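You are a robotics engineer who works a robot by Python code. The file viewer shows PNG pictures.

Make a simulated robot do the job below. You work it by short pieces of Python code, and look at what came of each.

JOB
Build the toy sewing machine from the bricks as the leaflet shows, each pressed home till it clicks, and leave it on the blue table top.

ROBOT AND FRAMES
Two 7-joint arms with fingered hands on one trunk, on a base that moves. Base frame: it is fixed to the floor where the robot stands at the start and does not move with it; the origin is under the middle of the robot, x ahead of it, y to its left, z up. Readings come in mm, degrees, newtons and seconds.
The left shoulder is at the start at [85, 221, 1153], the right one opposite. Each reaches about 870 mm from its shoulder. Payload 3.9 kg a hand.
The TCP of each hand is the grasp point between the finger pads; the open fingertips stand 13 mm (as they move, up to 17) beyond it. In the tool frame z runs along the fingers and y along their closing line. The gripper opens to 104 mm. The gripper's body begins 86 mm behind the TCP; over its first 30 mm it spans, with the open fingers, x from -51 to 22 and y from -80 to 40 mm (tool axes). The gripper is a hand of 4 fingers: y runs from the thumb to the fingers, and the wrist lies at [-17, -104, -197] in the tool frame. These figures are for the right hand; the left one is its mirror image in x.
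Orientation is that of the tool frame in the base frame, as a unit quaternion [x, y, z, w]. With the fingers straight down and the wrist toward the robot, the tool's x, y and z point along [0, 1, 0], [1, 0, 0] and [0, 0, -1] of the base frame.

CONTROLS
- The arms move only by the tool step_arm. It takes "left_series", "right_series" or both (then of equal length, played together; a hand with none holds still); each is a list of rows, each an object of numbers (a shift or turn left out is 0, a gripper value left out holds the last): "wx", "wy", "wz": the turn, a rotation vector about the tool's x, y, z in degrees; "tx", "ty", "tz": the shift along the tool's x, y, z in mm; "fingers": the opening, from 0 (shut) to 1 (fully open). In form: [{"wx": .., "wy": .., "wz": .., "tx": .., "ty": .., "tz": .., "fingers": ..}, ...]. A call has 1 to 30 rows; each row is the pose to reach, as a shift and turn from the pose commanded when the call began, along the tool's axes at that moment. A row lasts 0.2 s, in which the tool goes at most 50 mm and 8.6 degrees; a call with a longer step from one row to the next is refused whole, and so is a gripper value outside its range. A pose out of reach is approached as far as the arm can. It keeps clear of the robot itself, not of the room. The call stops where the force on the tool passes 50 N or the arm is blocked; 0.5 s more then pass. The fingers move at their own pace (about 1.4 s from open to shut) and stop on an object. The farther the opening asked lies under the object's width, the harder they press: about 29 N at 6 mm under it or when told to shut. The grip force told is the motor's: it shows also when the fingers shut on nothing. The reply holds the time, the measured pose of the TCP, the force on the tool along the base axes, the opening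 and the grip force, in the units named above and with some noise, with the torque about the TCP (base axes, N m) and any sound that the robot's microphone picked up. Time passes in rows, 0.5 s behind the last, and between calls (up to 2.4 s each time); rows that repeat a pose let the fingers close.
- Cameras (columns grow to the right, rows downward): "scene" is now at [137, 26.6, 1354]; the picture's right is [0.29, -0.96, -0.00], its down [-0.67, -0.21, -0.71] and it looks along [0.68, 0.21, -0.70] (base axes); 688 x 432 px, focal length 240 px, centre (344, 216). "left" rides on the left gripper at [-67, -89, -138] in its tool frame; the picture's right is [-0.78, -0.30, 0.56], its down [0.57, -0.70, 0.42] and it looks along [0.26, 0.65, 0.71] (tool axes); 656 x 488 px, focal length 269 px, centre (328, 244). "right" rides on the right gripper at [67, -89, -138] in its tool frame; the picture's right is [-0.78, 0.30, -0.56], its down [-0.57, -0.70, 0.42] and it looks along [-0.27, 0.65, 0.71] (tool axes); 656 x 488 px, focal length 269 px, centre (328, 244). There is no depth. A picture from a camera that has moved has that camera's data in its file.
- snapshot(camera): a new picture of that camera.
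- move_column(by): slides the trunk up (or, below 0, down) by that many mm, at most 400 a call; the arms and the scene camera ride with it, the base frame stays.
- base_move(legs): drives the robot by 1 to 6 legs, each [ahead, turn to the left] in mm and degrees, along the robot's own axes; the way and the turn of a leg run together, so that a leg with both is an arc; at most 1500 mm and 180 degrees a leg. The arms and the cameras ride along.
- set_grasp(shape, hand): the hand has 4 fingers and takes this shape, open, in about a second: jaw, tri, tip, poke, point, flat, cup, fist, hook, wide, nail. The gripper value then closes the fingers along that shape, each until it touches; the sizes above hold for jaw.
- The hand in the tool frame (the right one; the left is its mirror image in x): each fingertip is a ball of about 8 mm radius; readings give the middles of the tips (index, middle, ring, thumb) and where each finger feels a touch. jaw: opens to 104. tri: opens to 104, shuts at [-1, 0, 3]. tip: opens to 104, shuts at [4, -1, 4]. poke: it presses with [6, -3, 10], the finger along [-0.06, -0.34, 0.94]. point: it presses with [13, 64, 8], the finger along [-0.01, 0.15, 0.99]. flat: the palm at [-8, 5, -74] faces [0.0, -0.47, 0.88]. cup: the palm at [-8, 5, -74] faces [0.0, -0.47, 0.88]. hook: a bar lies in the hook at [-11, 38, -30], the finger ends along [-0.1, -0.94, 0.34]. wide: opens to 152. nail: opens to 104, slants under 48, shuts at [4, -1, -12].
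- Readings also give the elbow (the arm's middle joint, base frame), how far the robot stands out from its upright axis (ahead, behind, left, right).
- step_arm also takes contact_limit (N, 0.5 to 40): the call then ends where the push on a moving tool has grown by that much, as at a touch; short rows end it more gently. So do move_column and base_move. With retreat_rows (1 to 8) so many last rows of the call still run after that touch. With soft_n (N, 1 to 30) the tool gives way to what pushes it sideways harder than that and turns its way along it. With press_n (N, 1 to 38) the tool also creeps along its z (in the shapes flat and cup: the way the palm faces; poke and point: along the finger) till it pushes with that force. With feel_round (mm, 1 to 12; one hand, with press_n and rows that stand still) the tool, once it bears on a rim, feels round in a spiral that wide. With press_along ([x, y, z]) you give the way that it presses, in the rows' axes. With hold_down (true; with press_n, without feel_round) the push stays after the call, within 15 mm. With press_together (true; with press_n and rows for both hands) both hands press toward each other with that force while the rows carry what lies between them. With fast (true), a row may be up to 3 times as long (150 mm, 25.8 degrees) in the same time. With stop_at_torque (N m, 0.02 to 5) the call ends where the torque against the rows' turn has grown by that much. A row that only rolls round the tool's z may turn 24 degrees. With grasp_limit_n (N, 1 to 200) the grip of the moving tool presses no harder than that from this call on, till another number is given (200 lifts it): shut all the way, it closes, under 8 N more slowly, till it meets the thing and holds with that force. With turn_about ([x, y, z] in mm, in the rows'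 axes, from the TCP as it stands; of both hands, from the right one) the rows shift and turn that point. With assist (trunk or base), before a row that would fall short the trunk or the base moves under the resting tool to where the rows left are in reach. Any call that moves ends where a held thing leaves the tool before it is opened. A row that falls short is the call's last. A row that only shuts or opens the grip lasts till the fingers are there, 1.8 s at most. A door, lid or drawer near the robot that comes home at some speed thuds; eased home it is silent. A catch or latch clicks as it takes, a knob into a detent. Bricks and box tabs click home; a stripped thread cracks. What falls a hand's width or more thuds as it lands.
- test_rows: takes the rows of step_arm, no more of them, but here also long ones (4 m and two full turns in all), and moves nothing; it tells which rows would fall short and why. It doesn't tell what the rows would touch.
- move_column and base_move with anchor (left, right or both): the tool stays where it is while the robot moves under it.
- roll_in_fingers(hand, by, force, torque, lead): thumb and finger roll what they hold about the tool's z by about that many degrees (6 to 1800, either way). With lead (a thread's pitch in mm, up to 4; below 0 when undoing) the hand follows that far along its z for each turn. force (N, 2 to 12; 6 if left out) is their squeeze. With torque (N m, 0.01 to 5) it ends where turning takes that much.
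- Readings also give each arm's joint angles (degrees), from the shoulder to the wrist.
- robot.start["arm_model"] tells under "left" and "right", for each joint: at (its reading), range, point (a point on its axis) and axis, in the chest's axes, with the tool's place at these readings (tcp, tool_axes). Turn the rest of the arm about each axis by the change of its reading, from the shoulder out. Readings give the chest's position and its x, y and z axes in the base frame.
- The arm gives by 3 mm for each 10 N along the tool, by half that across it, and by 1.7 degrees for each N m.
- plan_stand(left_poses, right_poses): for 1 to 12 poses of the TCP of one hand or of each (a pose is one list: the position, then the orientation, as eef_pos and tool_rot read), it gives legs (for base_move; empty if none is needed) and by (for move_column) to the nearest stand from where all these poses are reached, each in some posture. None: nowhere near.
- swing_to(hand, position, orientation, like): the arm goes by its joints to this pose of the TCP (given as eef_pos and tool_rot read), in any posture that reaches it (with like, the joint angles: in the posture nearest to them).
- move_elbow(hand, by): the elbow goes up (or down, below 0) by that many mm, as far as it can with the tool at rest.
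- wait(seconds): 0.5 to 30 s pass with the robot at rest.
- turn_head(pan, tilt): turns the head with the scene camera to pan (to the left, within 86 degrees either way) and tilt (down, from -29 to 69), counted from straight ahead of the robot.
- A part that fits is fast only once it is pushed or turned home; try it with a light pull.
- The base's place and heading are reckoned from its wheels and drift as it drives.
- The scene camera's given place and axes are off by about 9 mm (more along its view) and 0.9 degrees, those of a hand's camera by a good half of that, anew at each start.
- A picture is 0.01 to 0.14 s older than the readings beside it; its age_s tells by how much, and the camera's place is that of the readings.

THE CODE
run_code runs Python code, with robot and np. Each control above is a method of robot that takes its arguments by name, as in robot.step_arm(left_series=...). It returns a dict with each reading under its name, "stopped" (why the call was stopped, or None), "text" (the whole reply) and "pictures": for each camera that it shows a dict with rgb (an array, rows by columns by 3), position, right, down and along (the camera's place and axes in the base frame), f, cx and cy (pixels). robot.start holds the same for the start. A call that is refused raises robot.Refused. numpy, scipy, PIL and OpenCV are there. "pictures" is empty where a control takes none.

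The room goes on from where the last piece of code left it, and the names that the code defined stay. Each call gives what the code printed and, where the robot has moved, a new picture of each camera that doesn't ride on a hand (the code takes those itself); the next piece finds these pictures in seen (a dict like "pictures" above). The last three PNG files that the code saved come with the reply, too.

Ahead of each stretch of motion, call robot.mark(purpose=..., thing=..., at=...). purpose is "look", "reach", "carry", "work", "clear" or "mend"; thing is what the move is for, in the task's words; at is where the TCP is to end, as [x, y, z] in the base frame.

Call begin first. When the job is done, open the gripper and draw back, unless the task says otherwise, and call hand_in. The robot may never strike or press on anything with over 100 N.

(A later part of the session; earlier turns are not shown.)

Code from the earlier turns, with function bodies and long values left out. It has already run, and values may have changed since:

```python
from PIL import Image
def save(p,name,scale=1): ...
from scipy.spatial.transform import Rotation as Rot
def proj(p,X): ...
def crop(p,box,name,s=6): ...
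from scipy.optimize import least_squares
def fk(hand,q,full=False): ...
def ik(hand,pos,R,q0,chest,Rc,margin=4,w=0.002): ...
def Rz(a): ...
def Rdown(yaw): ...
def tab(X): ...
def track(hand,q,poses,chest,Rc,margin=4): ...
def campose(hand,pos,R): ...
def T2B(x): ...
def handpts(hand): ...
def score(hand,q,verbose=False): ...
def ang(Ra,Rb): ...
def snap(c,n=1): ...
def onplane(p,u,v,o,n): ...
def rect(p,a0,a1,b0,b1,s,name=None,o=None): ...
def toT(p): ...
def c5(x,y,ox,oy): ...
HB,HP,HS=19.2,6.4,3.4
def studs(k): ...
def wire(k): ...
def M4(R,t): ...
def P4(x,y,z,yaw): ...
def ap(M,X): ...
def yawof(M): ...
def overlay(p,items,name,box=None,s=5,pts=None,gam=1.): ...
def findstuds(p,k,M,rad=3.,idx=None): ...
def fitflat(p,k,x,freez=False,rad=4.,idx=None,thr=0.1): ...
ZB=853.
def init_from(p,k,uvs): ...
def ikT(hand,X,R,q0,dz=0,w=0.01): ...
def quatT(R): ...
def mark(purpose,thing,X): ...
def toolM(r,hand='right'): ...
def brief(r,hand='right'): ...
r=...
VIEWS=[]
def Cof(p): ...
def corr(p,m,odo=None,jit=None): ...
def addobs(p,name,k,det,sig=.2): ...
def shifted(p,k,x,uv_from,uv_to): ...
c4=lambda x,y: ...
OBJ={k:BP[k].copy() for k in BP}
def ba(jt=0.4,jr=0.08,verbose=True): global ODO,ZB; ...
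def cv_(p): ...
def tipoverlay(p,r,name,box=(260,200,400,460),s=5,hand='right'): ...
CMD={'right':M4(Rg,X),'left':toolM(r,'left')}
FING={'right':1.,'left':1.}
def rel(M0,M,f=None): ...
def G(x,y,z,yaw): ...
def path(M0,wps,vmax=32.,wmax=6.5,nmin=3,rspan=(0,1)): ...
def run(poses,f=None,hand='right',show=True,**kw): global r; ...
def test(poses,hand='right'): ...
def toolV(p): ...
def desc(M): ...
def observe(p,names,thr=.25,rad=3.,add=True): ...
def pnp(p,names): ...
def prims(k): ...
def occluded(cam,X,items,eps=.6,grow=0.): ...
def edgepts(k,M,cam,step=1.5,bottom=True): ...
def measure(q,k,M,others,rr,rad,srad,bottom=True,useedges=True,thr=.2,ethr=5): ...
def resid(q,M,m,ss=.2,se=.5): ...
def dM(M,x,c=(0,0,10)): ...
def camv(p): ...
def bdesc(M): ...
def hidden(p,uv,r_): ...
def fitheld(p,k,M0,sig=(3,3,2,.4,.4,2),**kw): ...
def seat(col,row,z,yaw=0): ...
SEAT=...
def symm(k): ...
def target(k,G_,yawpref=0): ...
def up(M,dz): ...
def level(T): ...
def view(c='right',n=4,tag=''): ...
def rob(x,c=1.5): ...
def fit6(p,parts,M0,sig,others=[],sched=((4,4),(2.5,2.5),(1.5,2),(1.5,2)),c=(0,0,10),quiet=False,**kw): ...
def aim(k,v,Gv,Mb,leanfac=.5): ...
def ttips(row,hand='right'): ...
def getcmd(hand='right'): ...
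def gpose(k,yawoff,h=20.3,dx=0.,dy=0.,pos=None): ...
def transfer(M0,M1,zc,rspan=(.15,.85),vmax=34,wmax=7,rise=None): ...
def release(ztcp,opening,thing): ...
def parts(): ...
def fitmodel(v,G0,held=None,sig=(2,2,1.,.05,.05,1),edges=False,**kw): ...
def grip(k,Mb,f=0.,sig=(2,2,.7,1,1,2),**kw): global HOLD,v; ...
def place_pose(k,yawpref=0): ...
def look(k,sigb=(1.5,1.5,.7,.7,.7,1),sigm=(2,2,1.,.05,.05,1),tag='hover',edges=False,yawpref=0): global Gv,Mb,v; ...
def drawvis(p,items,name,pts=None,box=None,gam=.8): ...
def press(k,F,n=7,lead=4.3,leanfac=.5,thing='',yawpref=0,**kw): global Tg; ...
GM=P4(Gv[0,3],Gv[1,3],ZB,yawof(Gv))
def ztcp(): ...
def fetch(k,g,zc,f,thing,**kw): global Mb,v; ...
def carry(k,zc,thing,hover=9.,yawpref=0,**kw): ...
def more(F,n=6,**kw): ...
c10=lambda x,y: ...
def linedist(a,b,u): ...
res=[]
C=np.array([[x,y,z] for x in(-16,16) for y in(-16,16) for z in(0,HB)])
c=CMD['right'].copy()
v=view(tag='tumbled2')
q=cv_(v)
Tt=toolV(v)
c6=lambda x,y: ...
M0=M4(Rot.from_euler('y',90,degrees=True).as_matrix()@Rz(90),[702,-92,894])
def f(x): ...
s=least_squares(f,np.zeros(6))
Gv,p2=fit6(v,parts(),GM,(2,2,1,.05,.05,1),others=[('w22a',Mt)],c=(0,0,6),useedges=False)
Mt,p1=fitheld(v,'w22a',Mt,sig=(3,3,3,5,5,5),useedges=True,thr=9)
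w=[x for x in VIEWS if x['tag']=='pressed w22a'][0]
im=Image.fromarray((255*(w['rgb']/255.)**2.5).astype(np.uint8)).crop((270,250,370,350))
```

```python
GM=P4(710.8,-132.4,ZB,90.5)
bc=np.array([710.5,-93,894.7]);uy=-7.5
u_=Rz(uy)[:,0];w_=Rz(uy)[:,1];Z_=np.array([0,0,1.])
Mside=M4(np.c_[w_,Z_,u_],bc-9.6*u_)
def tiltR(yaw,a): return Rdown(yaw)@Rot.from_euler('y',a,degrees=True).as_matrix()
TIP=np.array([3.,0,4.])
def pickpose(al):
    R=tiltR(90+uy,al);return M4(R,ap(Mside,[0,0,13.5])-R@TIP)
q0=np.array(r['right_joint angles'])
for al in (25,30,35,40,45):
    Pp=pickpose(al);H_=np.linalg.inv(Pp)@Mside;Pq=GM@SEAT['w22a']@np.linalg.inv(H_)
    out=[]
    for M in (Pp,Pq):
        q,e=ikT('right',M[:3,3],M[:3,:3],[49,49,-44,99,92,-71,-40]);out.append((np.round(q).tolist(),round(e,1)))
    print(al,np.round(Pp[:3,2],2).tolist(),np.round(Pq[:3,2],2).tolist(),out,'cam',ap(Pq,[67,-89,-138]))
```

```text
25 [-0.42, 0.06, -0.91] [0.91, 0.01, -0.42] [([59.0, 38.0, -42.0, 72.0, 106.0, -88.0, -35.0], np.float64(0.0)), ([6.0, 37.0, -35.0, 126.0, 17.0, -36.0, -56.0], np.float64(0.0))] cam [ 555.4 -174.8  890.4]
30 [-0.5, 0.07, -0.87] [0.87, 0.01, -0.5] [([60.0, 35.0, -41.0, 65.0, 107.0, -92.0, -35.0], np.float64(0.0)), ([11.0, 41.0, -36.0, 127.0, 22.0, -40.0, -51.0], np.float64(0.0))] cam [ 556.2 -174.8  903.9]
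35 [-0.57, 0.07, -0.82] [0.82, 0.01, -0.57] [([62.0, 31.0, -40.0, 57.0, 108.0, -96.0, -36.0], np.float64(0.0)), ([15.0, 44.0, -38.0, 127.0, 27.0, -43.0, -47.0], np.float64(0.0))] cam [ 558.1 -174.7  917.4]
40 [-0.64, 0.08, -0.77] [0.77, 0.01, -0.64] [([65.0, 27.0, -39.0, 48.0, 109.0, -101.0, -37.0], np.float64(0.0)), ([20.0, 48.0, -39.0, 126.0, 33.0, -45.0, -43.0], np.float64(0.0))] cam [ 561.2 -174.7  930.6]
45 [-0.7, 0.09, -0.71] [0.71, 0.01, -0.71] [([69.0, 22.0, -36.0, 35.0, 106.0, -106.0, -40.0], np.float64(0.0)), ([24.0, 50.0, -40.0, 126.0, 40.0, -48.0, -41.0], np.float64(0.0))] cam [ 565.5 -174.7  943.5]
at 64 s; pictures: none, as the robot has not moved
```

```python
Pp=pickpose(38)
c=CMD['right'].copy()
mark('mend','white 2x2 brick',Pp[:3,3])
run([c],0.42)
run(path(c,[up(c,66)],vmax=25))
r=robot.set_grasp(shape='tip',hand='right');brief(r);FING['right']=1.
def back(M,d): return M4(M[:3,:3],M[:3,3]-d*M[:3,2])
hv=back(Pp,42);hv[2,3]+=6
ps=path(CMD['right'],[np.r_[(CMD['right'][:2,3]+hv[:2,3])/2,952],hv],wmax=7.5);print(len(ps));t=test(ps+[Pp])
if 'every row' in t:
    run(ps,[1.]*3+[0.46]*(len(ps)-3))
    v=view(tag='tilted hover');print(desc(toolV(v)),'|',desc(CMD['right']));save(v,'b.png',2)
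    drawvis(v,[('w22a',Mside)]+[(a,GM@m) for a,m in parts()],'a.png')
```

```text
t 64.5 stop None | tcp [712.3 -85.3 880.5] yaw 0.88 z [ 0.3 -0.5] F [-0.9  0.2  0.2] M [-0.01, -0.01, 0.01] open 42.6 gf 0.0 q [ 47.  46. -58. 116.  28. -84.  72.]
   tips [[8.9, 30.1, 4.0], [-11.2, 29.6, 3.7], [-30.1, -7.8, -54.2], [0.0, -30.6, 3.2]]
   > right joints allow a turn about the tool's z of: [100.0, -230.0]
t 65.6 stop None | tcp [711.  -82.9 946.2] yaw 0.88 z [ 0.5 -0.5] F [-0.8 -0.6  0.3] M [0.01, -0.02, -0.01] open 42.8 gf 0.1 q [ 52.  46. -53. 120.  36. -90.  71.]
   tips [[8.9, 30.1, 4.0], [-11.2, 29.6, 3.7], [-30.1, -7.8, -54.2], [0.0, -30.6, 3.2]]
   > right joints allow a turn about the tool's z of: [100.0, -230.0]
t 66.5 stop None | tcp [711.1 -82.8 945.8] yaw 0.88 z [ 0.4 -0.4] F [0.3 0.2 0.4] M [0.01, -0.0, -0.01] open 91.5 gf 0.0 q [ 52.  46. -53. 120.  36. -90.  71.]
   tips [[12.5, 57.7, 3.4], [-11.0, -3.4, -42.9], [-30.1, -7.8, -54.2], [-0.2, -58.8, 1.3]]
17
every row is in reach
right fingertips at the last pose, as now bent (base frame): [[694.0, 177.0, 901.0], [751.0, 124.0, 924.0], [772.0, 124.0, 920.0], [724.0, 62.0, 895.0]]
t 70.5 stop None | tcp [745.  -97.1 935.6] yaw 82.48 z [-35.    4.7] F [0.1 0.1 1.3] M [0.01, -0.03, 0.02] open 44.9 gf 0.0 q [  73.   23.  -35.   36.  104. -105.  -41.]
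   tips [[10.0, 30.9, 4.6], [-10.6, -3.3, -45.8], [-30.1, -7.8, -54.2], [-0.4, -32.9, 3.1]]
   > right joints allow a turn about the tool's z of: [150.0, 0.0]
[744.58, -97.72, 934.31] yaw 82.46 tilt [-34.97, 4.73] | [744.79, -97.51, 935.1] yaw 82.50 tilt [-34.98, 4.6]
at 70 s; pictures: scene, b.png, a.png
```

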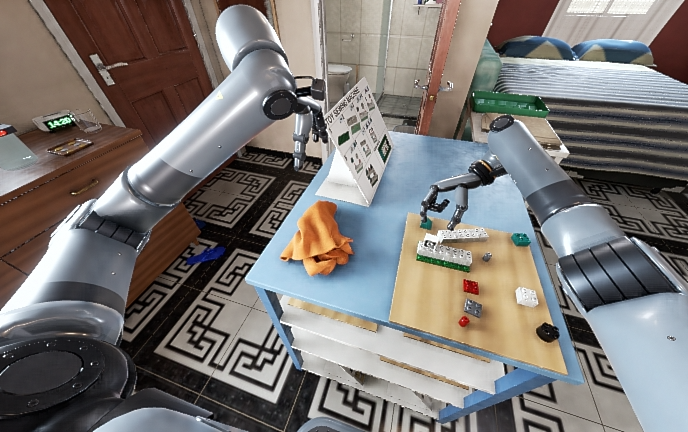

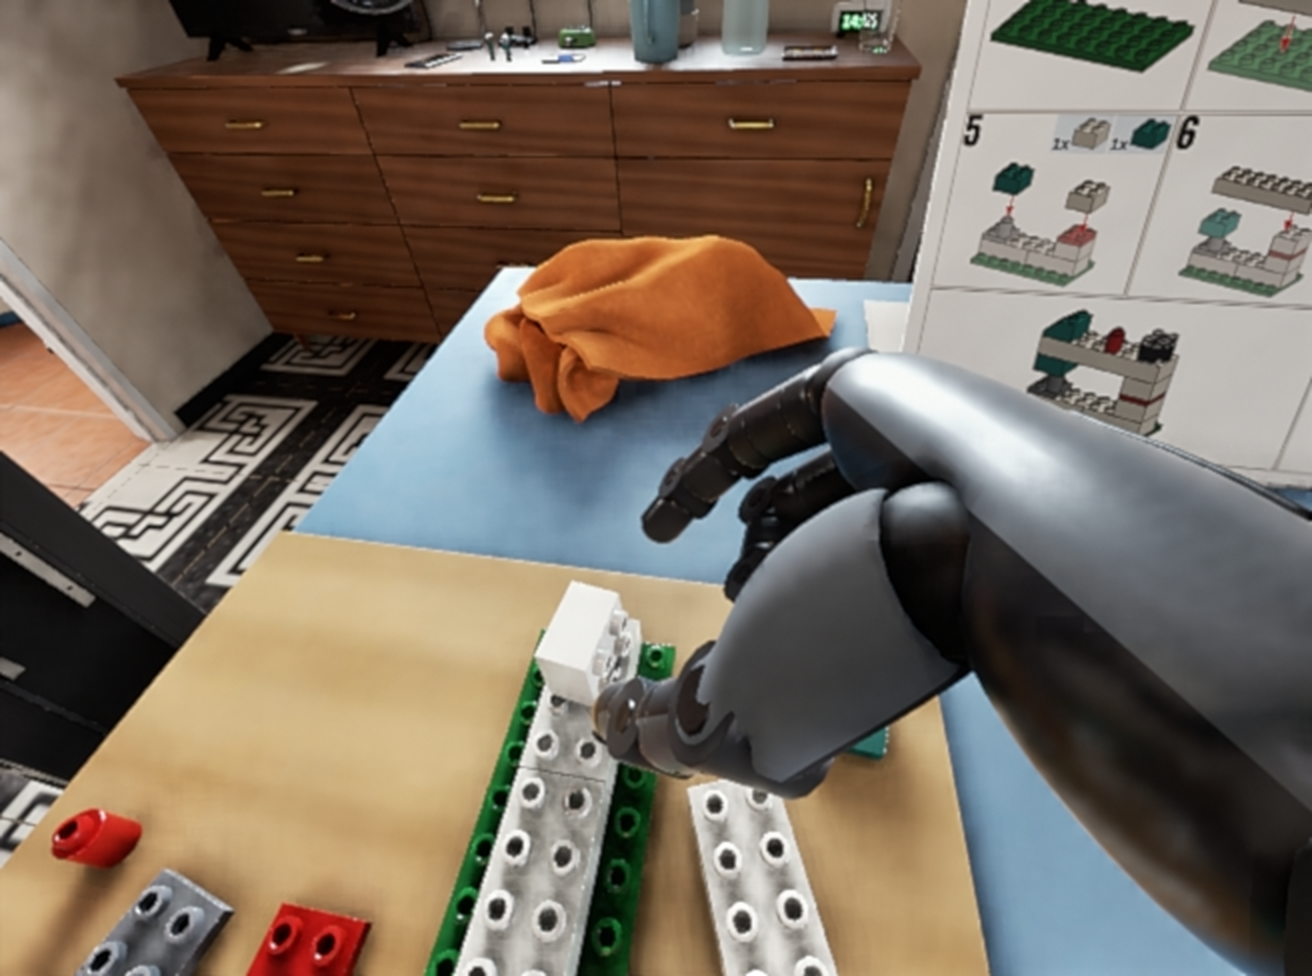

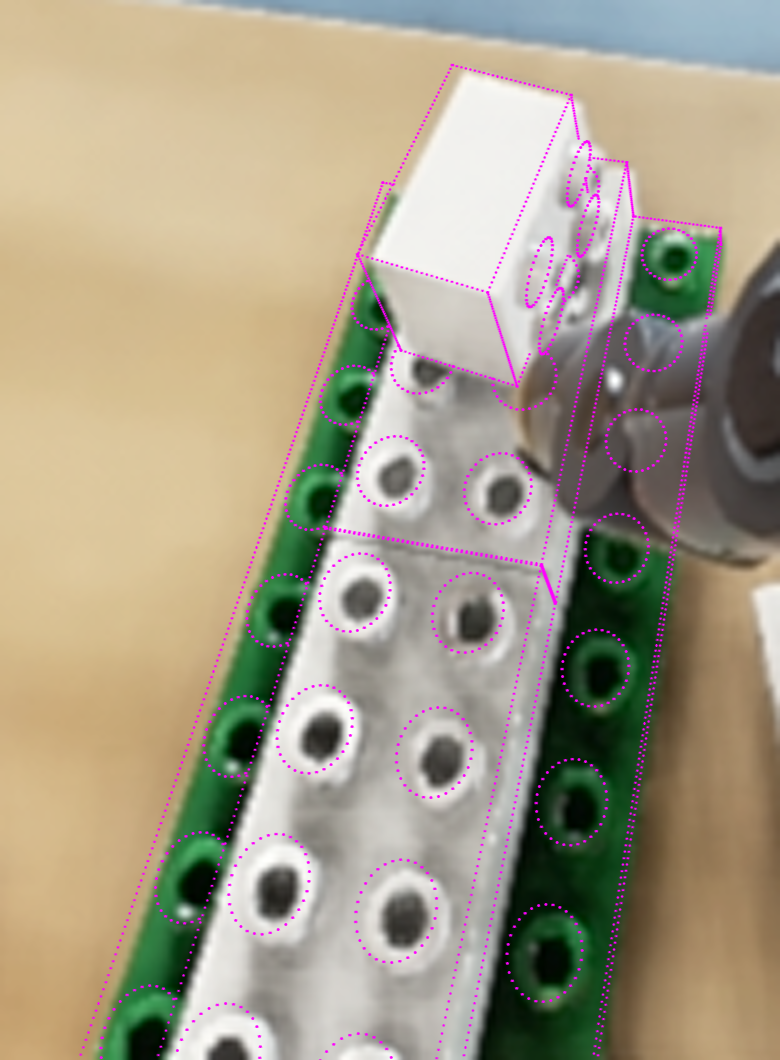

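```python
pts=observe(v,['spool','greyp','redp','w28'],rad=3.5)
ZOBS=[(849.2,1.5)];x,sd=ba(jt=.8,jr=.08)
print(ZB)
Gv,p2=fit6(v,parts(),GM,(2,2,1,.05,.05,1),others=[('w22a',Mside)],c=(0,0,6),useedges=False);print(bdesc(Gv))
Ms0=Mside.copy();Ms0[2,3]+=Gv[2,3]-849.25
Mt,p1=fitheld(v,'w22a',Ms0,sig=(3,3,.3,1,1,4),useedges=True,thr=9)
print('centre',ap(Mt,[0,0,9.6]),'axes',np.round(Mt[:3,:3].T,3).tolist(),'rel model',ap(np.linalg.inv(Gv)@Mt,[0,0,9.6]))
drawvis(v,[('w22a',Mt)]+[(a,Gv@m) for a,m in parts()],'a.png',np.vstack([p1,p2]),box=(240,280,350,400))
for k in ['spool','greyp','redp','w28','needle','teal','black','slope','w22b']:print(k,OBJ[k])
```

```text
spool 1 offset [1.93, -1.11]
greyp 3 offset [2.06, -0.82]
redp 2 offset [1.9, -0.65]
w28 6 offset [1.31, -0.84]
mount [-1.49 -3.65  9.14 -0.23  0.11 -0.08] sd [0.78 1.01 0.87 0.1  0.09 0.13]
left [ 0.  0. -0.  0. -0. -0.] odo [ 2.53 -1.02  0.1 ] ZB 848.41 1.17 rms 0.71
jit [1.2  0.64 0.99 0.08 0.06 0.06]
848.4090021778417
  fit ['green', 'w24b', 'w24a'] d [0.59, -0.21, -0.83, 0.0, 0.0, -0.11] sd [0.07, 0.06, 0.29, 0.05, 0.05, 0.09] n 13 0 med 0.29
[711.39, -132.61, 848.42] yaw 90.39 lean [0.0, -0.0]
  fit ['w22a'] d [1.2, 0.02, -0.1, 0.04, 0.42, -0.73] sd [0.13, 0.17, 0.28, 0.39, 0.44, 0.38] n 0 112 med 0.18
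centre [711.7 -93.  893.8] axes [[0.143, 0.99, -0.0], [0.007, -0.001, 1.0], [0.99, -0.143, -0.007]] rel model [39.6 -0.6 45.3]
spool [ 545.3 -176.   848.4   -0. ]
greyp [ 585.6 -198.7  848.4  -11.9]
redp [ 638.4 -197.2  848.4   -0.1]
w28 [ 792.5 -182.2  848.4  110.5]
needle [ 734.9 -239.4  848.4   -0. ]
teal [ 824.7 -333.2  848.4   16.2]
black [ 571.6 -334.7  848.4  -12.6]
slope [813.9 -84.7 848.4  85.6]
w22b [ 643.7 -311.6  848.4   -1.9]
at 70 s; pictures: a.png
```

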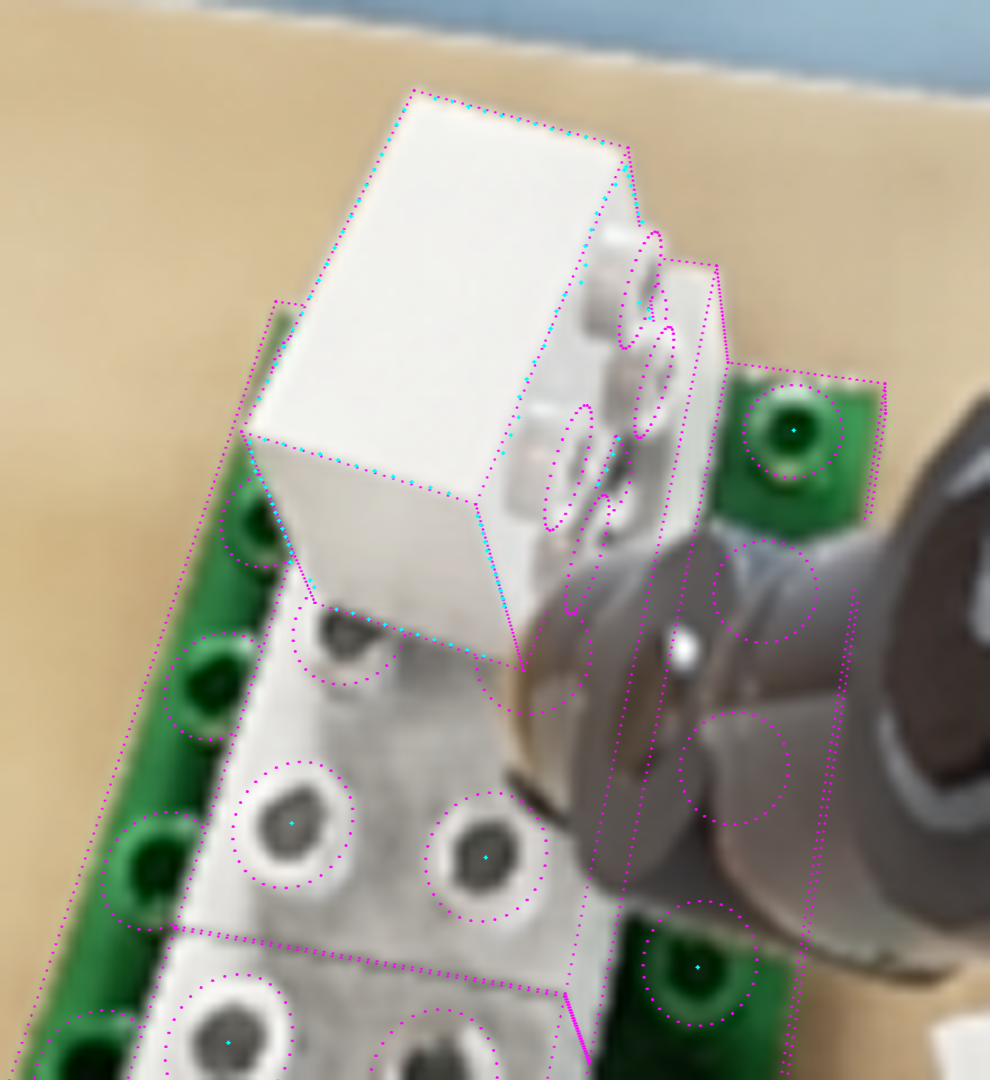

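```python
GM=P4(Gv[0,3],Gv[1,3],ZB,yawof(Gv))
def pinchframe(ti,tt):
    ti,tt=np.array(ti,float),np.array(tt,float);y=(ti-tt)/np.linalg.norm(ti-tt);x=np.cross(y,[0,0,1.]);x/=np.linalg.norm(x);return M4(np.c_[x,y,np.cross(x,y)],(ti+tt)/2)
PF32=pinchframe([8.2,21,4.],[0,-21.8,2.8])
uy=np.degrees(np.arctan2(Mt[1,2],Mt[0,2]));print(uy)
Pp=M4(tiltR(90+uy,38),ap(Mt,[0,0,13.3]))@np.linalg.inv(PF32)
ps=path(CMD['right'],[back(Pp,22),Pp],vmax=12,wmax=4,rspan=(0,.6));t=test(ps)
mark('mend','white 2x2 brick',Pp[:3,3])
if 'every row' in t:
    run(ps,0.44)
    v=view(tag='at side brick');print(desc(toolV(v)),'|',desc(CMD['right']))
    M2,p1=fitheld(v,'w22a',Mt,sig=(2,2,.7,.5,.5,1),thr=9);print('pinch centre in brick',ap(np.linalg.inv(M2)@toolV(v),PF32[:3,3]))
    drawvis(v,[('w22a',M2)],'a.png',p1,box=(260,215,400,385))
```

```text
-8.228485578418017
every row is in reach
right fingertips at the last pose, as now bent (base frame): [[706.0, 152.0, 894.0], [753.0, 121.0, 924.0], [773.0, 116.0, 919.0], [714.0, 88.0, 895.0]]
t 72.1 stop None | tcp [720.8 -95.2 894.7] yaw 72.32 z [-34.7   6.6] F [ 0.7 -0.1  0.5] M [0.01, 0.02, 0.0] open 45.9 gf 0.0 q [ 59.  33. -38.  63. 104. -93. -23.]
   tips [[8.3, 30.5, 4.6], [-10.6, -3.3, -45.8], [-30.1, -7.8, -54.2], [0.2, -32.3, 3.2]]
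   > right joints allow a turn about the tool's z of: [150.0, -20.0]
[721.26, -94.86, 893.21] yaw 72.26 tilt [-34.56, 6.66] | [720.56, -94.73, 893.89] yaw 72.24 tilt [-34.68, 6.61]
  fit ['w22a'] d [0.72, 0.93, -0.38, 0.21, -0.62, 0.26] sd [0.1, 0.22, 0.44, 0.31, 0.32, 0.33] n 0 110 med 0.35
pinch centre in brick [-1.1 -0.3 13.4]
at 72 s; pictures: scene, a.png
```

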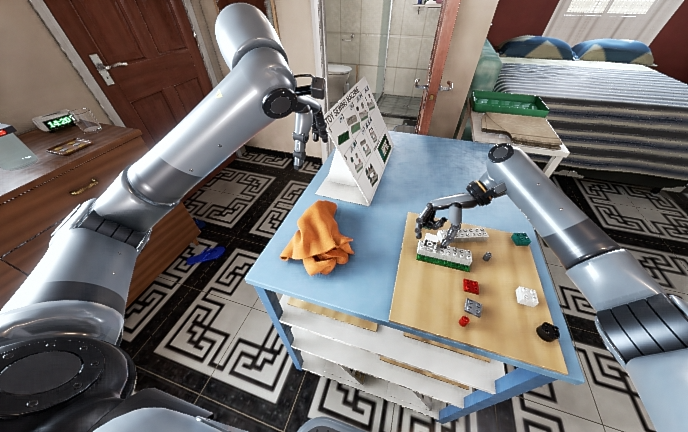

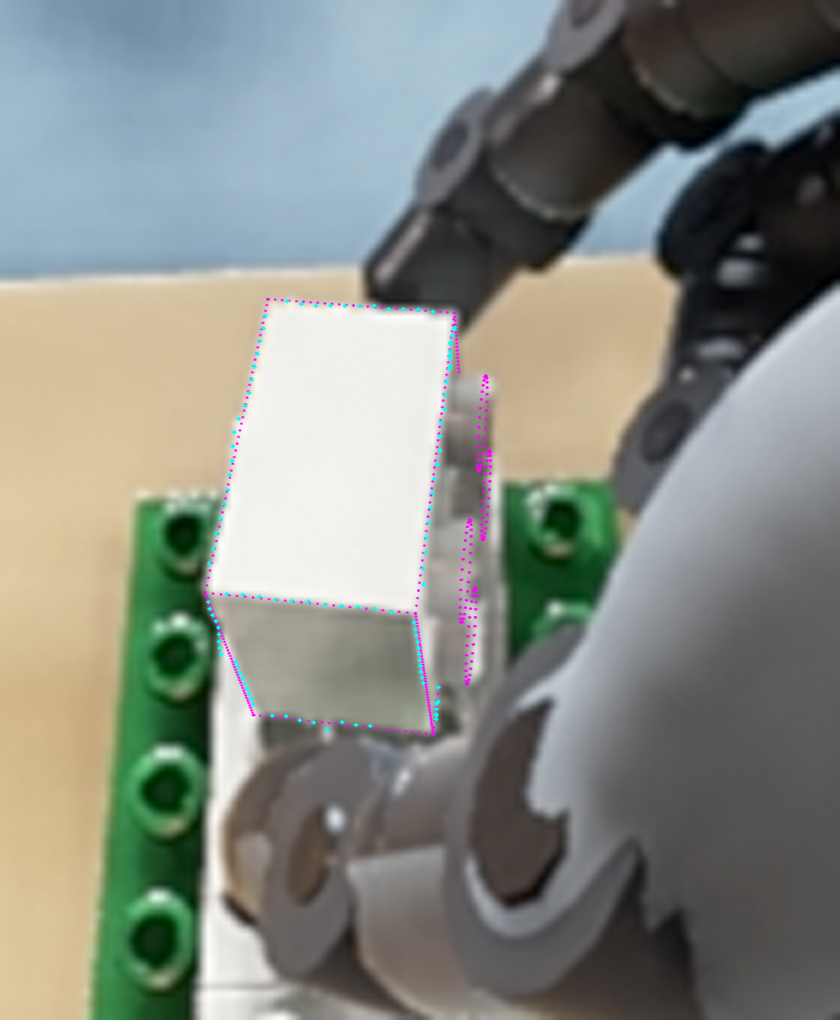

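```python
run([CMD['right']],0.,grasp_limit_n=18)
v=view(tag='grip side');M3,p1=fitheld(v,'w22a',M2,sig=(3,3,1.5,3,3,4),thr=9)
HOLD=np.linalg.inv(toolV(v))@M3
print(np.round(M3,3).tolist());print('tips in brick',ap(np.linalg.inv(HOLD),np.array(r['right_fingertips'])[[0,3]]))
drawvis(v,[('w22a',M3)],'a.png',p1,box=(260,215,400,385))
Pq=GM@SEAT['w22a']@P4(0,0,0,0)@np.linalg.inv(HOLD);print(desc(Pq),'cam',ap(Pq,[67,-89,-138]),'wrist',ap(Pq,[-17,-104,-197]))
```

```text
t 73.6 stop None | tcp [720.  -96.1 895. ] yaw 72.32 z [-34.7   6.6] F [-1.   0.   1.9] M [-0.04, 0.01, 0.01] open 26.1 gf 17.4 q [ 59.  33. -38.  63. 104. -93. -23.]
   tips [[8.4, 18.9, 4.1], [-10.6, -3.1, -51.2], [-29.7, -6.1, -59.3], [-2.5, -20.8, 2.7]]
   > right_touch: [[6.3, 14.8, 4.3], -, -, [-0.8, -16.3, 2.9]]
   > right joints allow a turn about the tool's z of: [150.0, -20.0]
  fit ['w22a'] d [-0.26, -3.5, 2.46, 0.72, 1.17, 3.03] sd [0.23, 0.63, 0.83, 1.01, 0.75, 0.41] n 0 71 med 0.28
[[0.086, 0.017, 0.996, 702.6], [0.996, -0.016, -0.086, -94.742], [0.015, 1.0, -0.019, 896.026], [0.0, 0.0, 0.0, 1.0]]
tips in brick [[ 21.1  -1.7  12.9]
 [-20.1  -2.8  13.3]]
[712.44, -84.08, 891.67] yaw 84.27 tilt [45.86, 3.24] cam [ 553.7 -162.4  902.6] wrist [ 554.7 -200.1  999.2]
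at 74 s; pictures: scene, a.png
```

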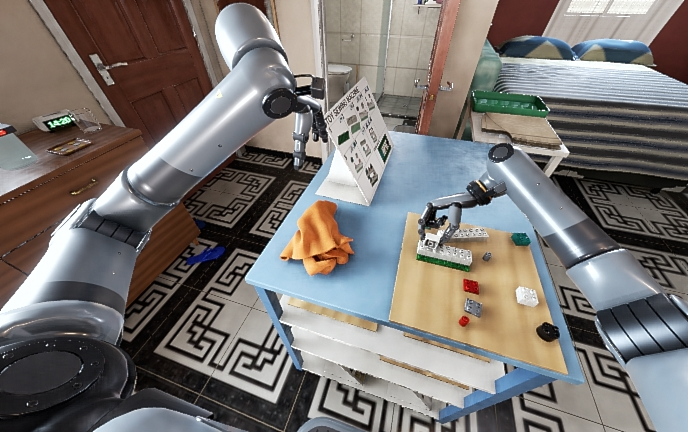

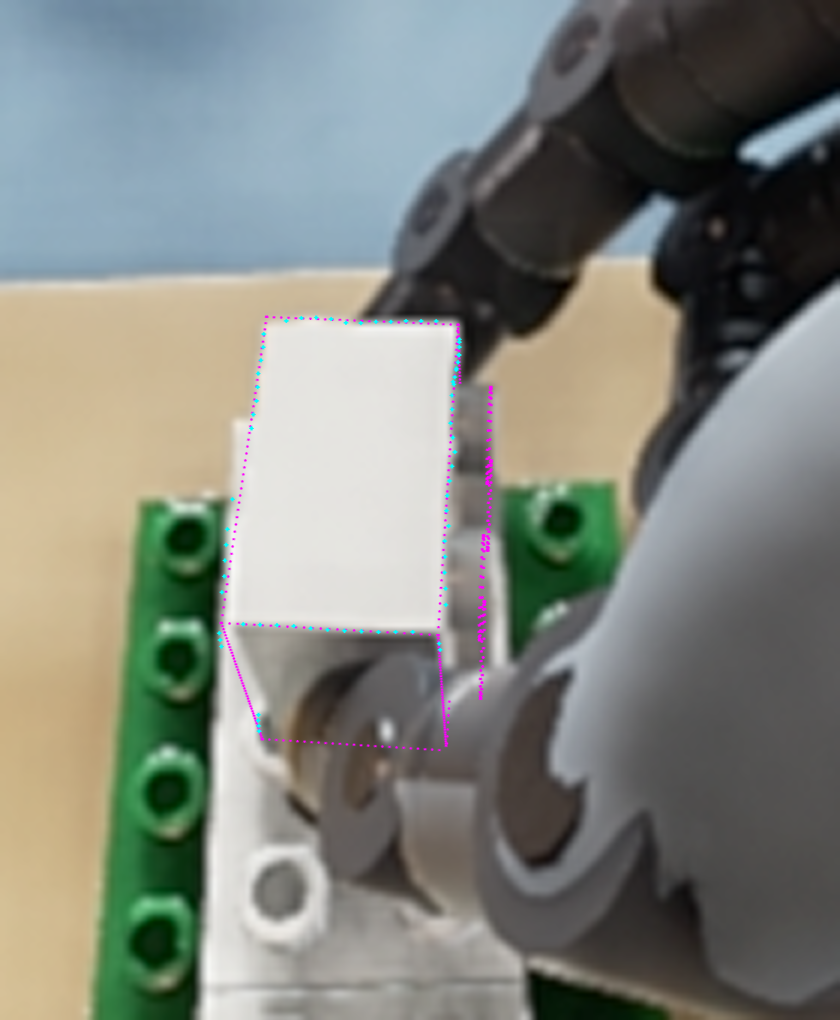

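```python
c=CMD['right'];hv=up(Pq,15)
ps=path(c,[c[:3,3]+[0,0,16],np.r_[(c[:2,3]+hv[:2,3])/2,919],hv],wmax=7,rspan=(.15,.95));print(len(ps));t=test(ps+[Pq])
print([round(ap(p@HOLD,C)[:,2].min()) for p in ps])
mark('mend','white 2x2 brick',Pq[:3,3])
if 'every row' in t:
    run(ps)
    v=view(tag='upright hover');print(desc(toolV(v)),'|',desc(CMD['right']));save(v,'b.png',2)
    Mb=toolV(v)@HOLD
    drawvis(v,[('w22a',Mb)]+[(a,GM@m) for a,m in parts()],'a.png')
```

```text
23
every row is in reach
right fingertips at the last pose, as now bent (base frame): [[700.0, 149.0, 887.0], [675.0, 111.0, 930.0], [682.0, 104.0, 948.0], [713.0, 110.0, 887.0]]
[880, 881, 882, 884, 885, 886, 887, 887, 888, 889, 891, 893, 895, 896, 896, 896, 895, 895, 894, 893, 892, 890, 889]
t 78.7 stop None | tcp [711.5 -84.8 906.4] yaw 84.24 z [45.7  3.3] F [0.2 0.3 0.1] M [-0.01, 0.01, -0.01] open 24.6 gf 17.7 q [ 15.  48. -39. 126.  20. -33. -27.]
   tips [[8.4, 18.9, 4.1], [-11.3, -2.2, -58.0], [-30.3, -5.1, -64.4], [-0.9, -22.3, 2.4]]
   > right_touch: [[7.2, 14.9, 4.3], -, -, [-0.3, -15.3, 2.4]]
   > right joints allow a turn about the tool's z of: [50.0, -260.0]
[710.57, -84.01, 905.62] yaw 84.19 tilt [45.71, 3.38] | [712.44, -84.08, 906.67] yaw 84.27 tilt [45.86, 3.24]
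at 79 s; pictures: scene, b.png, a.png
```

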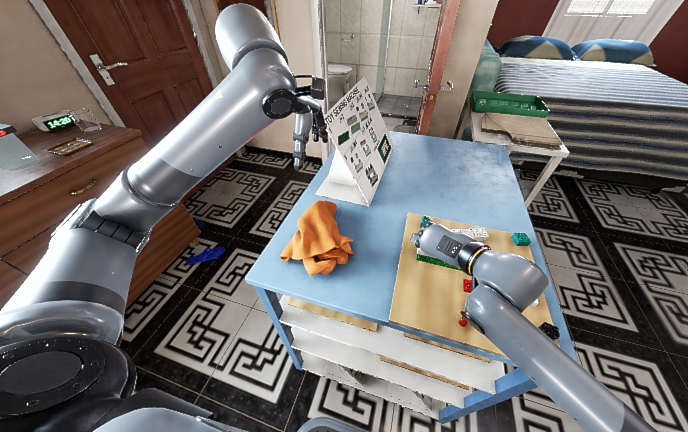

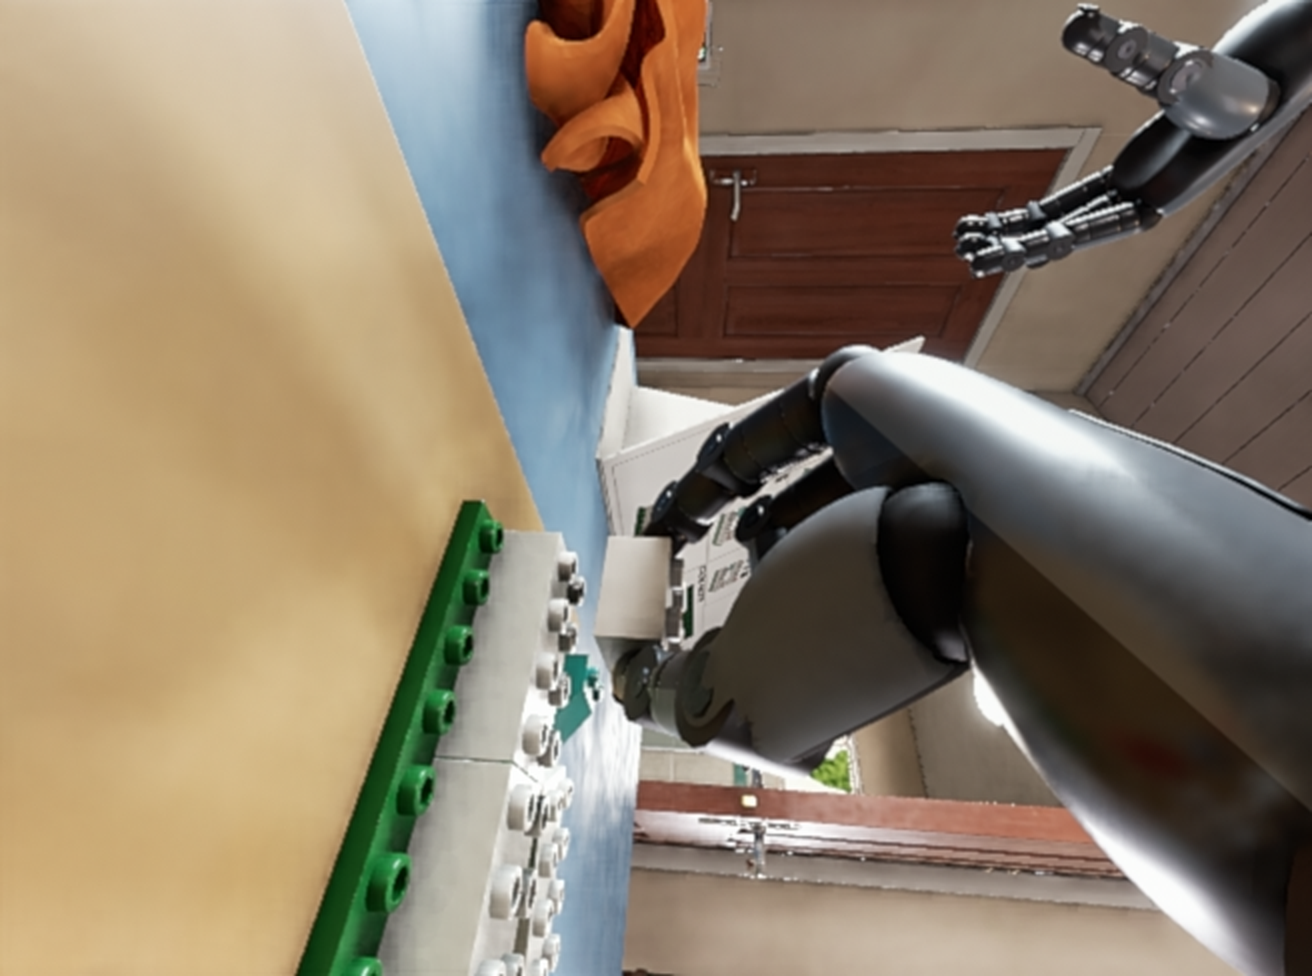

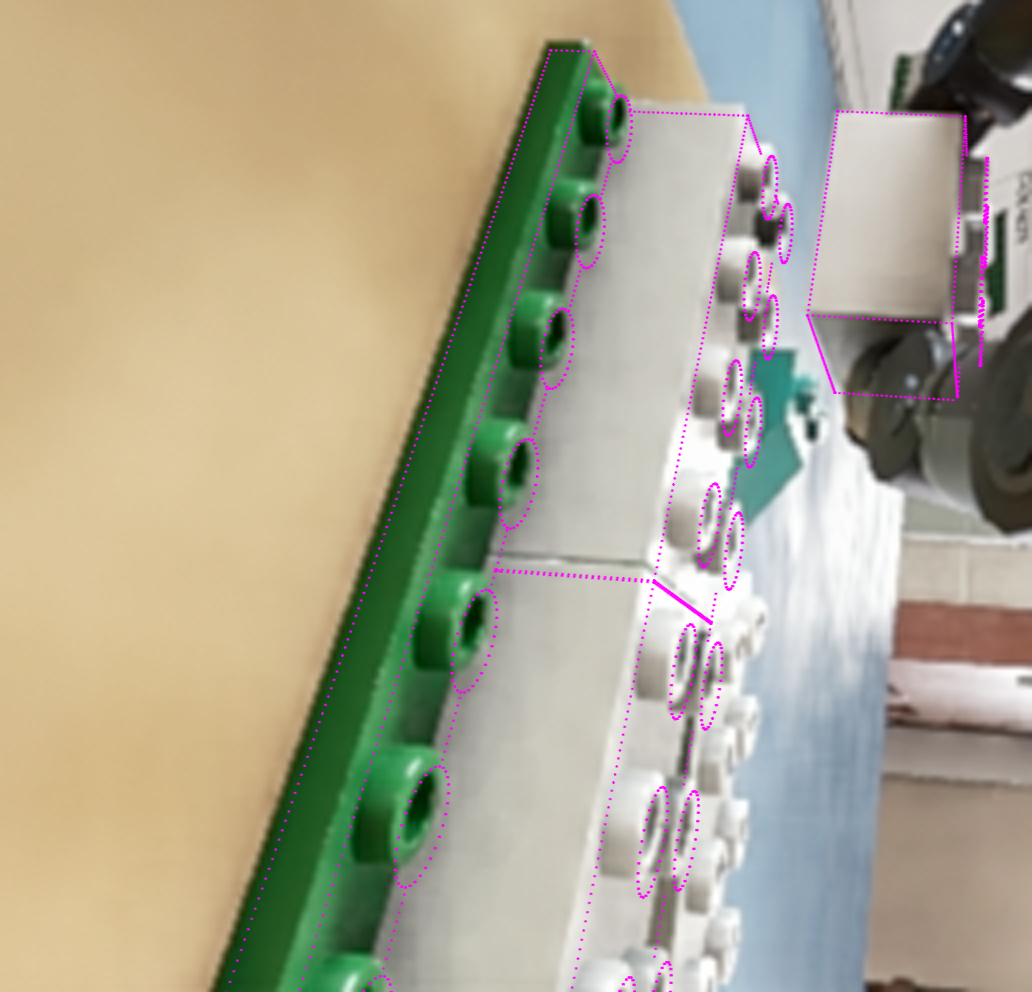

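```python
Gv,p2=fit6(v,parts(),GM,(2,2,1.5,.1,.1,.3),others=[('w22a',Mb)],c=(0,0,6),useedges=True,thr=.35,sched=((4,3),(2.5,2.5),(1.5,2),(1.5,2)));print(bdesc(Gv))
ray_=Mb[:3,3]-cv_(v)['position'];ray_/=np.linalg.norm(ray_)
M0=Mb.copy();M0[:3,3]+=1.2*ray_
Mb2,p1=fitheld(v,'w22a',M0,sig=(.7,.7,1,2,2,2),thr=9,sched=((2.5,2),(2,2),(1.5,2)),others=[(a,Gv@m) for a,m in parts()])
Mb=Mb2;HOLD=np.linalg.inv(toolV(v))@Mb;print('tips in brick',ap(np.linalg.inv(HOLD),np.array(r['right_fingertips'])[[0,3]]))
print('brick in seat frame',bdesc(np.linalg.inv(Gv@SEAT['w22a'])@Mb))
drawvis(v,[('w22a',Mb)]+[(a,Gv@m) for a,m in parts()],'a.png',np.vstack([p1,p2]),box=(200,240,360,400),gam=1.2)
```

```text
fit ['green', 'w24b', 'w24a'] d [-0.59, 1.62, -1.2, 0.07, -0.19, -0.07] sd [0.23, 0.09, 0.1, 0.07, 0.09, 0.14] n 3 318 med 0.57
[710.82, -130.99, 847.21] yaw 90.32 lean [-0.19, -0.07]
  fit ['w22a'] d [0.05, 0.26, 0.21, -0.54, -1.3, -0.72] sd [0.49, 0.35, 0.2, 0.39, 0.71, 0.7] n 0 83 med 0.21
tips in brick [[ 20.3  -0.3  13.1]
 [-21.9  -0.7  11.7]]
brick in seat frame [-0.77, -0.06, 15.12] yaw -0.65 lean [0.37, 0.86]
at 79 s; pictures: a.png
```

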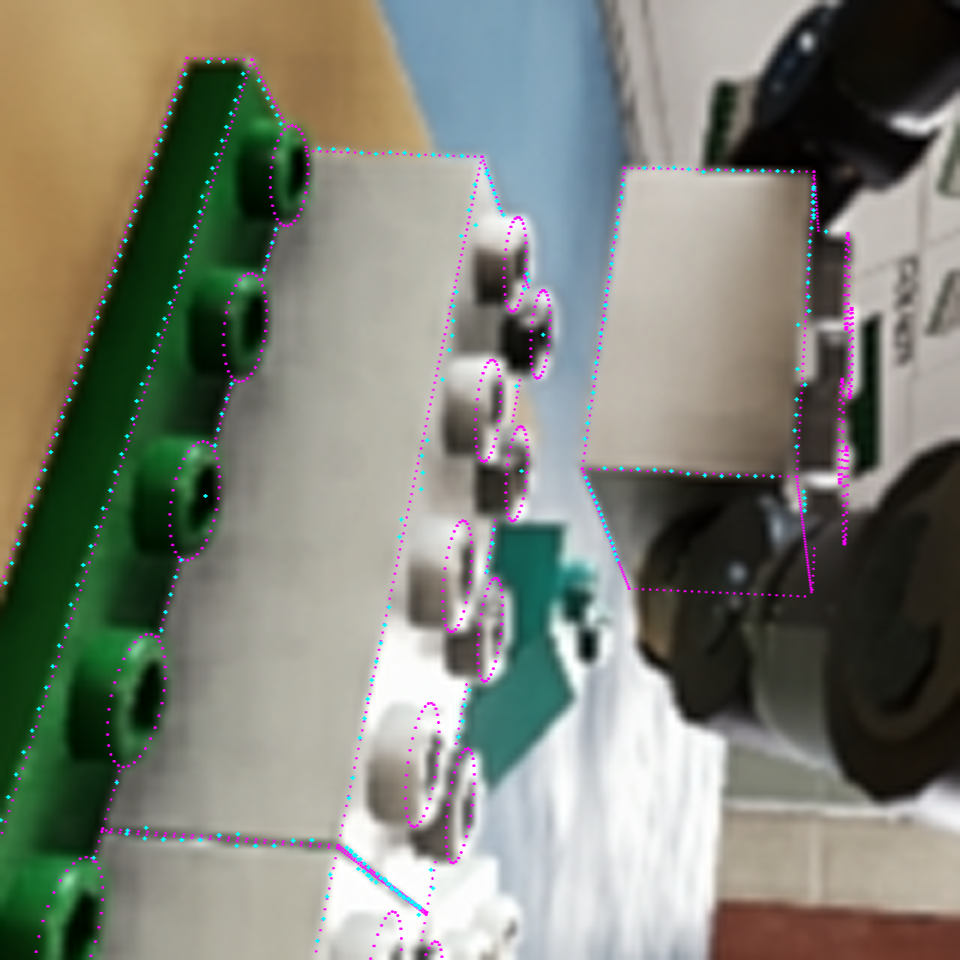

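```python
Tt=Gv@SEAT['w22a'];Tt=P4(*Tt[:3,3],yawof(Tt));D=Tt@np.linalg.inv(Mb);Tg=D@v['cmd'];print(desc(Tg))
mark('mend','white 2x2 brick',Tg[:3,3])
run([up(Tg,11),up(Tg,7),up(Tg,5)])
run([up(Tg,z) for z in (3,1,-1,-3,-5)],contact_limit=7)
CMD['right']=getcmd();print(desc(CMD['right']))
v=view(tag='seated tilted');print(desc(toolV(v)))
Gv,p2=fit6(v,parts(),Gv,(2,2,1.5,.1,.1,.5),others=[('w22a',Tt)],c=(0,0,6),useedges=True,thr=.35,sched=((4,3),(2.5,2.5),(1.5,2),(1.5,2)));print(bdesc(Gv))
Mb,p1=fitheld(v,'w22a',toolV(v)@HOLD,sig=(.7,.7,1,2,2,2),thr=9,sched=((2.5,2),(2,2),(1.5,2)),others=[(a,Gv@m) for a,m in parts()])
print('brick in seat frame',bdesc(np.linalg.inv(Gv@SEAT['w22a'])@Mb))
crop(v,(250,250,360,360),'a.png',9)
```

```text
[712.77, -83.37, 891.51] yaw 84.67 tilt [45.18, 3.93]
t 79.7 stop None | tcp [711.7 -84.1 896.3] yaw 84.6 z [45.1  3.9] F [-0.6  0.6  1.5] M [-0.05, -0.0, -0.01] open 24.8 gf 18.0 q [ 15.  48. -40. 125.  22. -32. -28.]
   tips [[8.4, 18.9, 4.1], [-11.3, -2.2, -58.0], [-30.3, -5.1, -64.4], [-0.2, -22.2, 2.9]]
   > right_touch: [[7.1, 15.1, 3.9], -, -, [0.7, -16.3, 3.1]]
   > right joints allow a turn about the tool's z of: [50.0, -260.0]
t 81.1 stop stopped in row 5 (right hand): the force on the tool changed by as much as was asked; the commanded pose now lies on the row's line, as far along as the tool got | tcp [712.6 -82.5 895. ] yaw 84.55 z [45.2  3.9] F [-0.1 -0.2  2.3] M [-0.04, -0.02, 0.01] open 24.9 gf 18.1 q [ 15.  48. -40. 124.  21. -32. -28.]
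   tips [[8.4, 18.9, 4.1], [-11.3, -2.2, -58.0], [-30.3, -5.1, -64.4], [-1.0, -20.9, 3.0]]
   > right_touch: [[7.1, 14.8, 4.4], -, -, [0.6, -16.2, 3.2]]
   > right joints allow a turn about the tool's z of: [50.0, -260.0]
   > stopped in row 5 (right hand): the force on the tool changed by as much as was asked; the commanded pose now lies on the row's line, as far along as the tool got
[712.81, -83.32, 894.75] yaw 84.68 tilt [45.18, 3.93]
[713.11, -81.75, 894.95] yaw 84.49 tilt [45.24, 3.81]
  fit ['green', 'w24b', 'w24a'] d [1.67, 0.7, -0.11, 0.06, -0.14, 0.31] sd [0.25, 0.1, 0.1, 0.07, 0.09, 0.18] n 0 272 med 0.5
[712.5, -130.28, 847.1] yaw 90.63 lean [-0.33, -0.14]
  fit ['w22a'] d [0.04, -0.17, 0.03, -0.01, 1.05, 0.48] sd [0.49, 0.36, 0.22, 0.4, 0.75, 0.73] n 0 79 med 0.25
brick in seat frame [0.66, -0.86, 4.53] yaw -0.02 lean [0.33, -1.06]
at 81 s; pictures: scene, a.png
```

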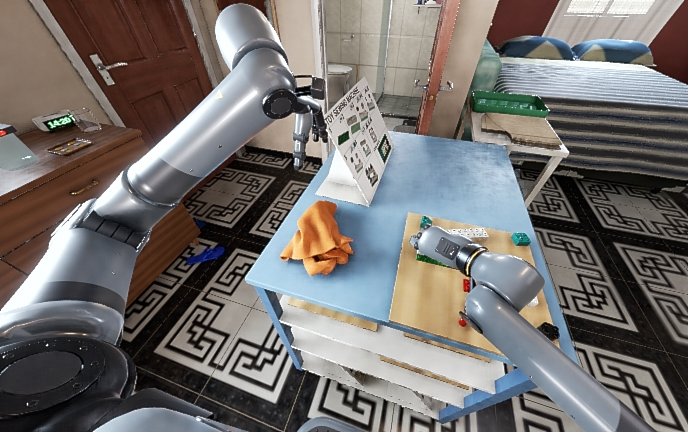

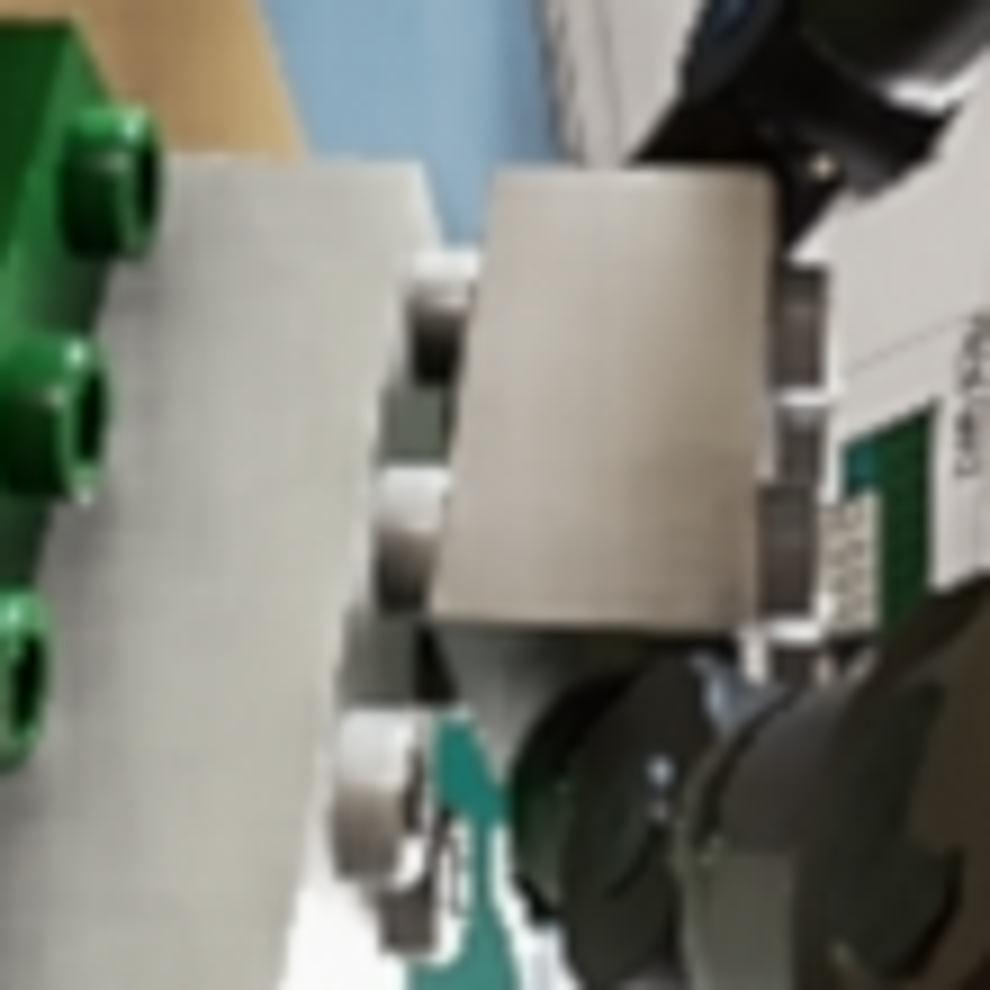

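```python
HS=4.5;ZOBS=[];x,sd=ba(jt=.8,jr=.08)
Gv,p2=fit6(v,parts(),P4(Gv[0,3],Gv[1,3],847.2,yawof(Gv)),(2,2,1.5,.1,.1,.5),others=[('w22a',Mb)],c=(0,0,6),useedges=True,thr=.35,sched=((3,3),(2.5,2.5),(1.5,2),(1.5,2)));print(bdesc(Gv))
Mb,p1=fitheld(v,'w22a',toolV(v)@HOLD,sig=(.7,.7,1,1.5,1.5,1.5),thr=9,sched=((2.5,2),(2,2),(1.5,2)),others=[(a,Gv@m) for a,m in parts()])
E=np.linalg.inv(Gv@SEAT['w22a'])@Mb;print('brick in seat frame',bdesc(E))
drawvis(v,[('w22a',Mb)]+[(a,Gv@m) for a,m in parts()],'a.png',np.vstack([p1,p2]),box=(200,240,360,400),gam=1.2)
```

```text
mount [-2.   -2.99  9.75 -0.2   0.09 -0.12] sd [1.   1.3  1.15 0.11 0.1  0.14]
left [ 0. -0. -0.  0. -0. -0.] odo [ 2.76 -1.26  0.1 ] ZB 846.28 1.72 rms 0.71
jit [1.08 0.63 1.01 0.08 0.05 0.05]
  fit ['green', 'w24b', 'w24a'] d [0.43, -0.1, -0.66, 0.06, -0.12, -0.29] sd [0.2, 0.07, 0.07, 0.07, 0.09, 0.16] n 10 294 med 0.6
[712.95, -130.38, 846.54] yaw 90.34 lean [-0.12, -0.06]
  fit ['w22a'] d [0.39, -0.57, -0.31, -0.01, 0.37, 0.28] sd [0.49, 0.35, 0.22, 0.4, 0.75, 0.69] n 0 79 med 0.26
brick in seat frame [0.32, -0.53, 4.81] yaw 0.07 lean [0.26, -0.17]
at 81 s; pictures: a.png
```

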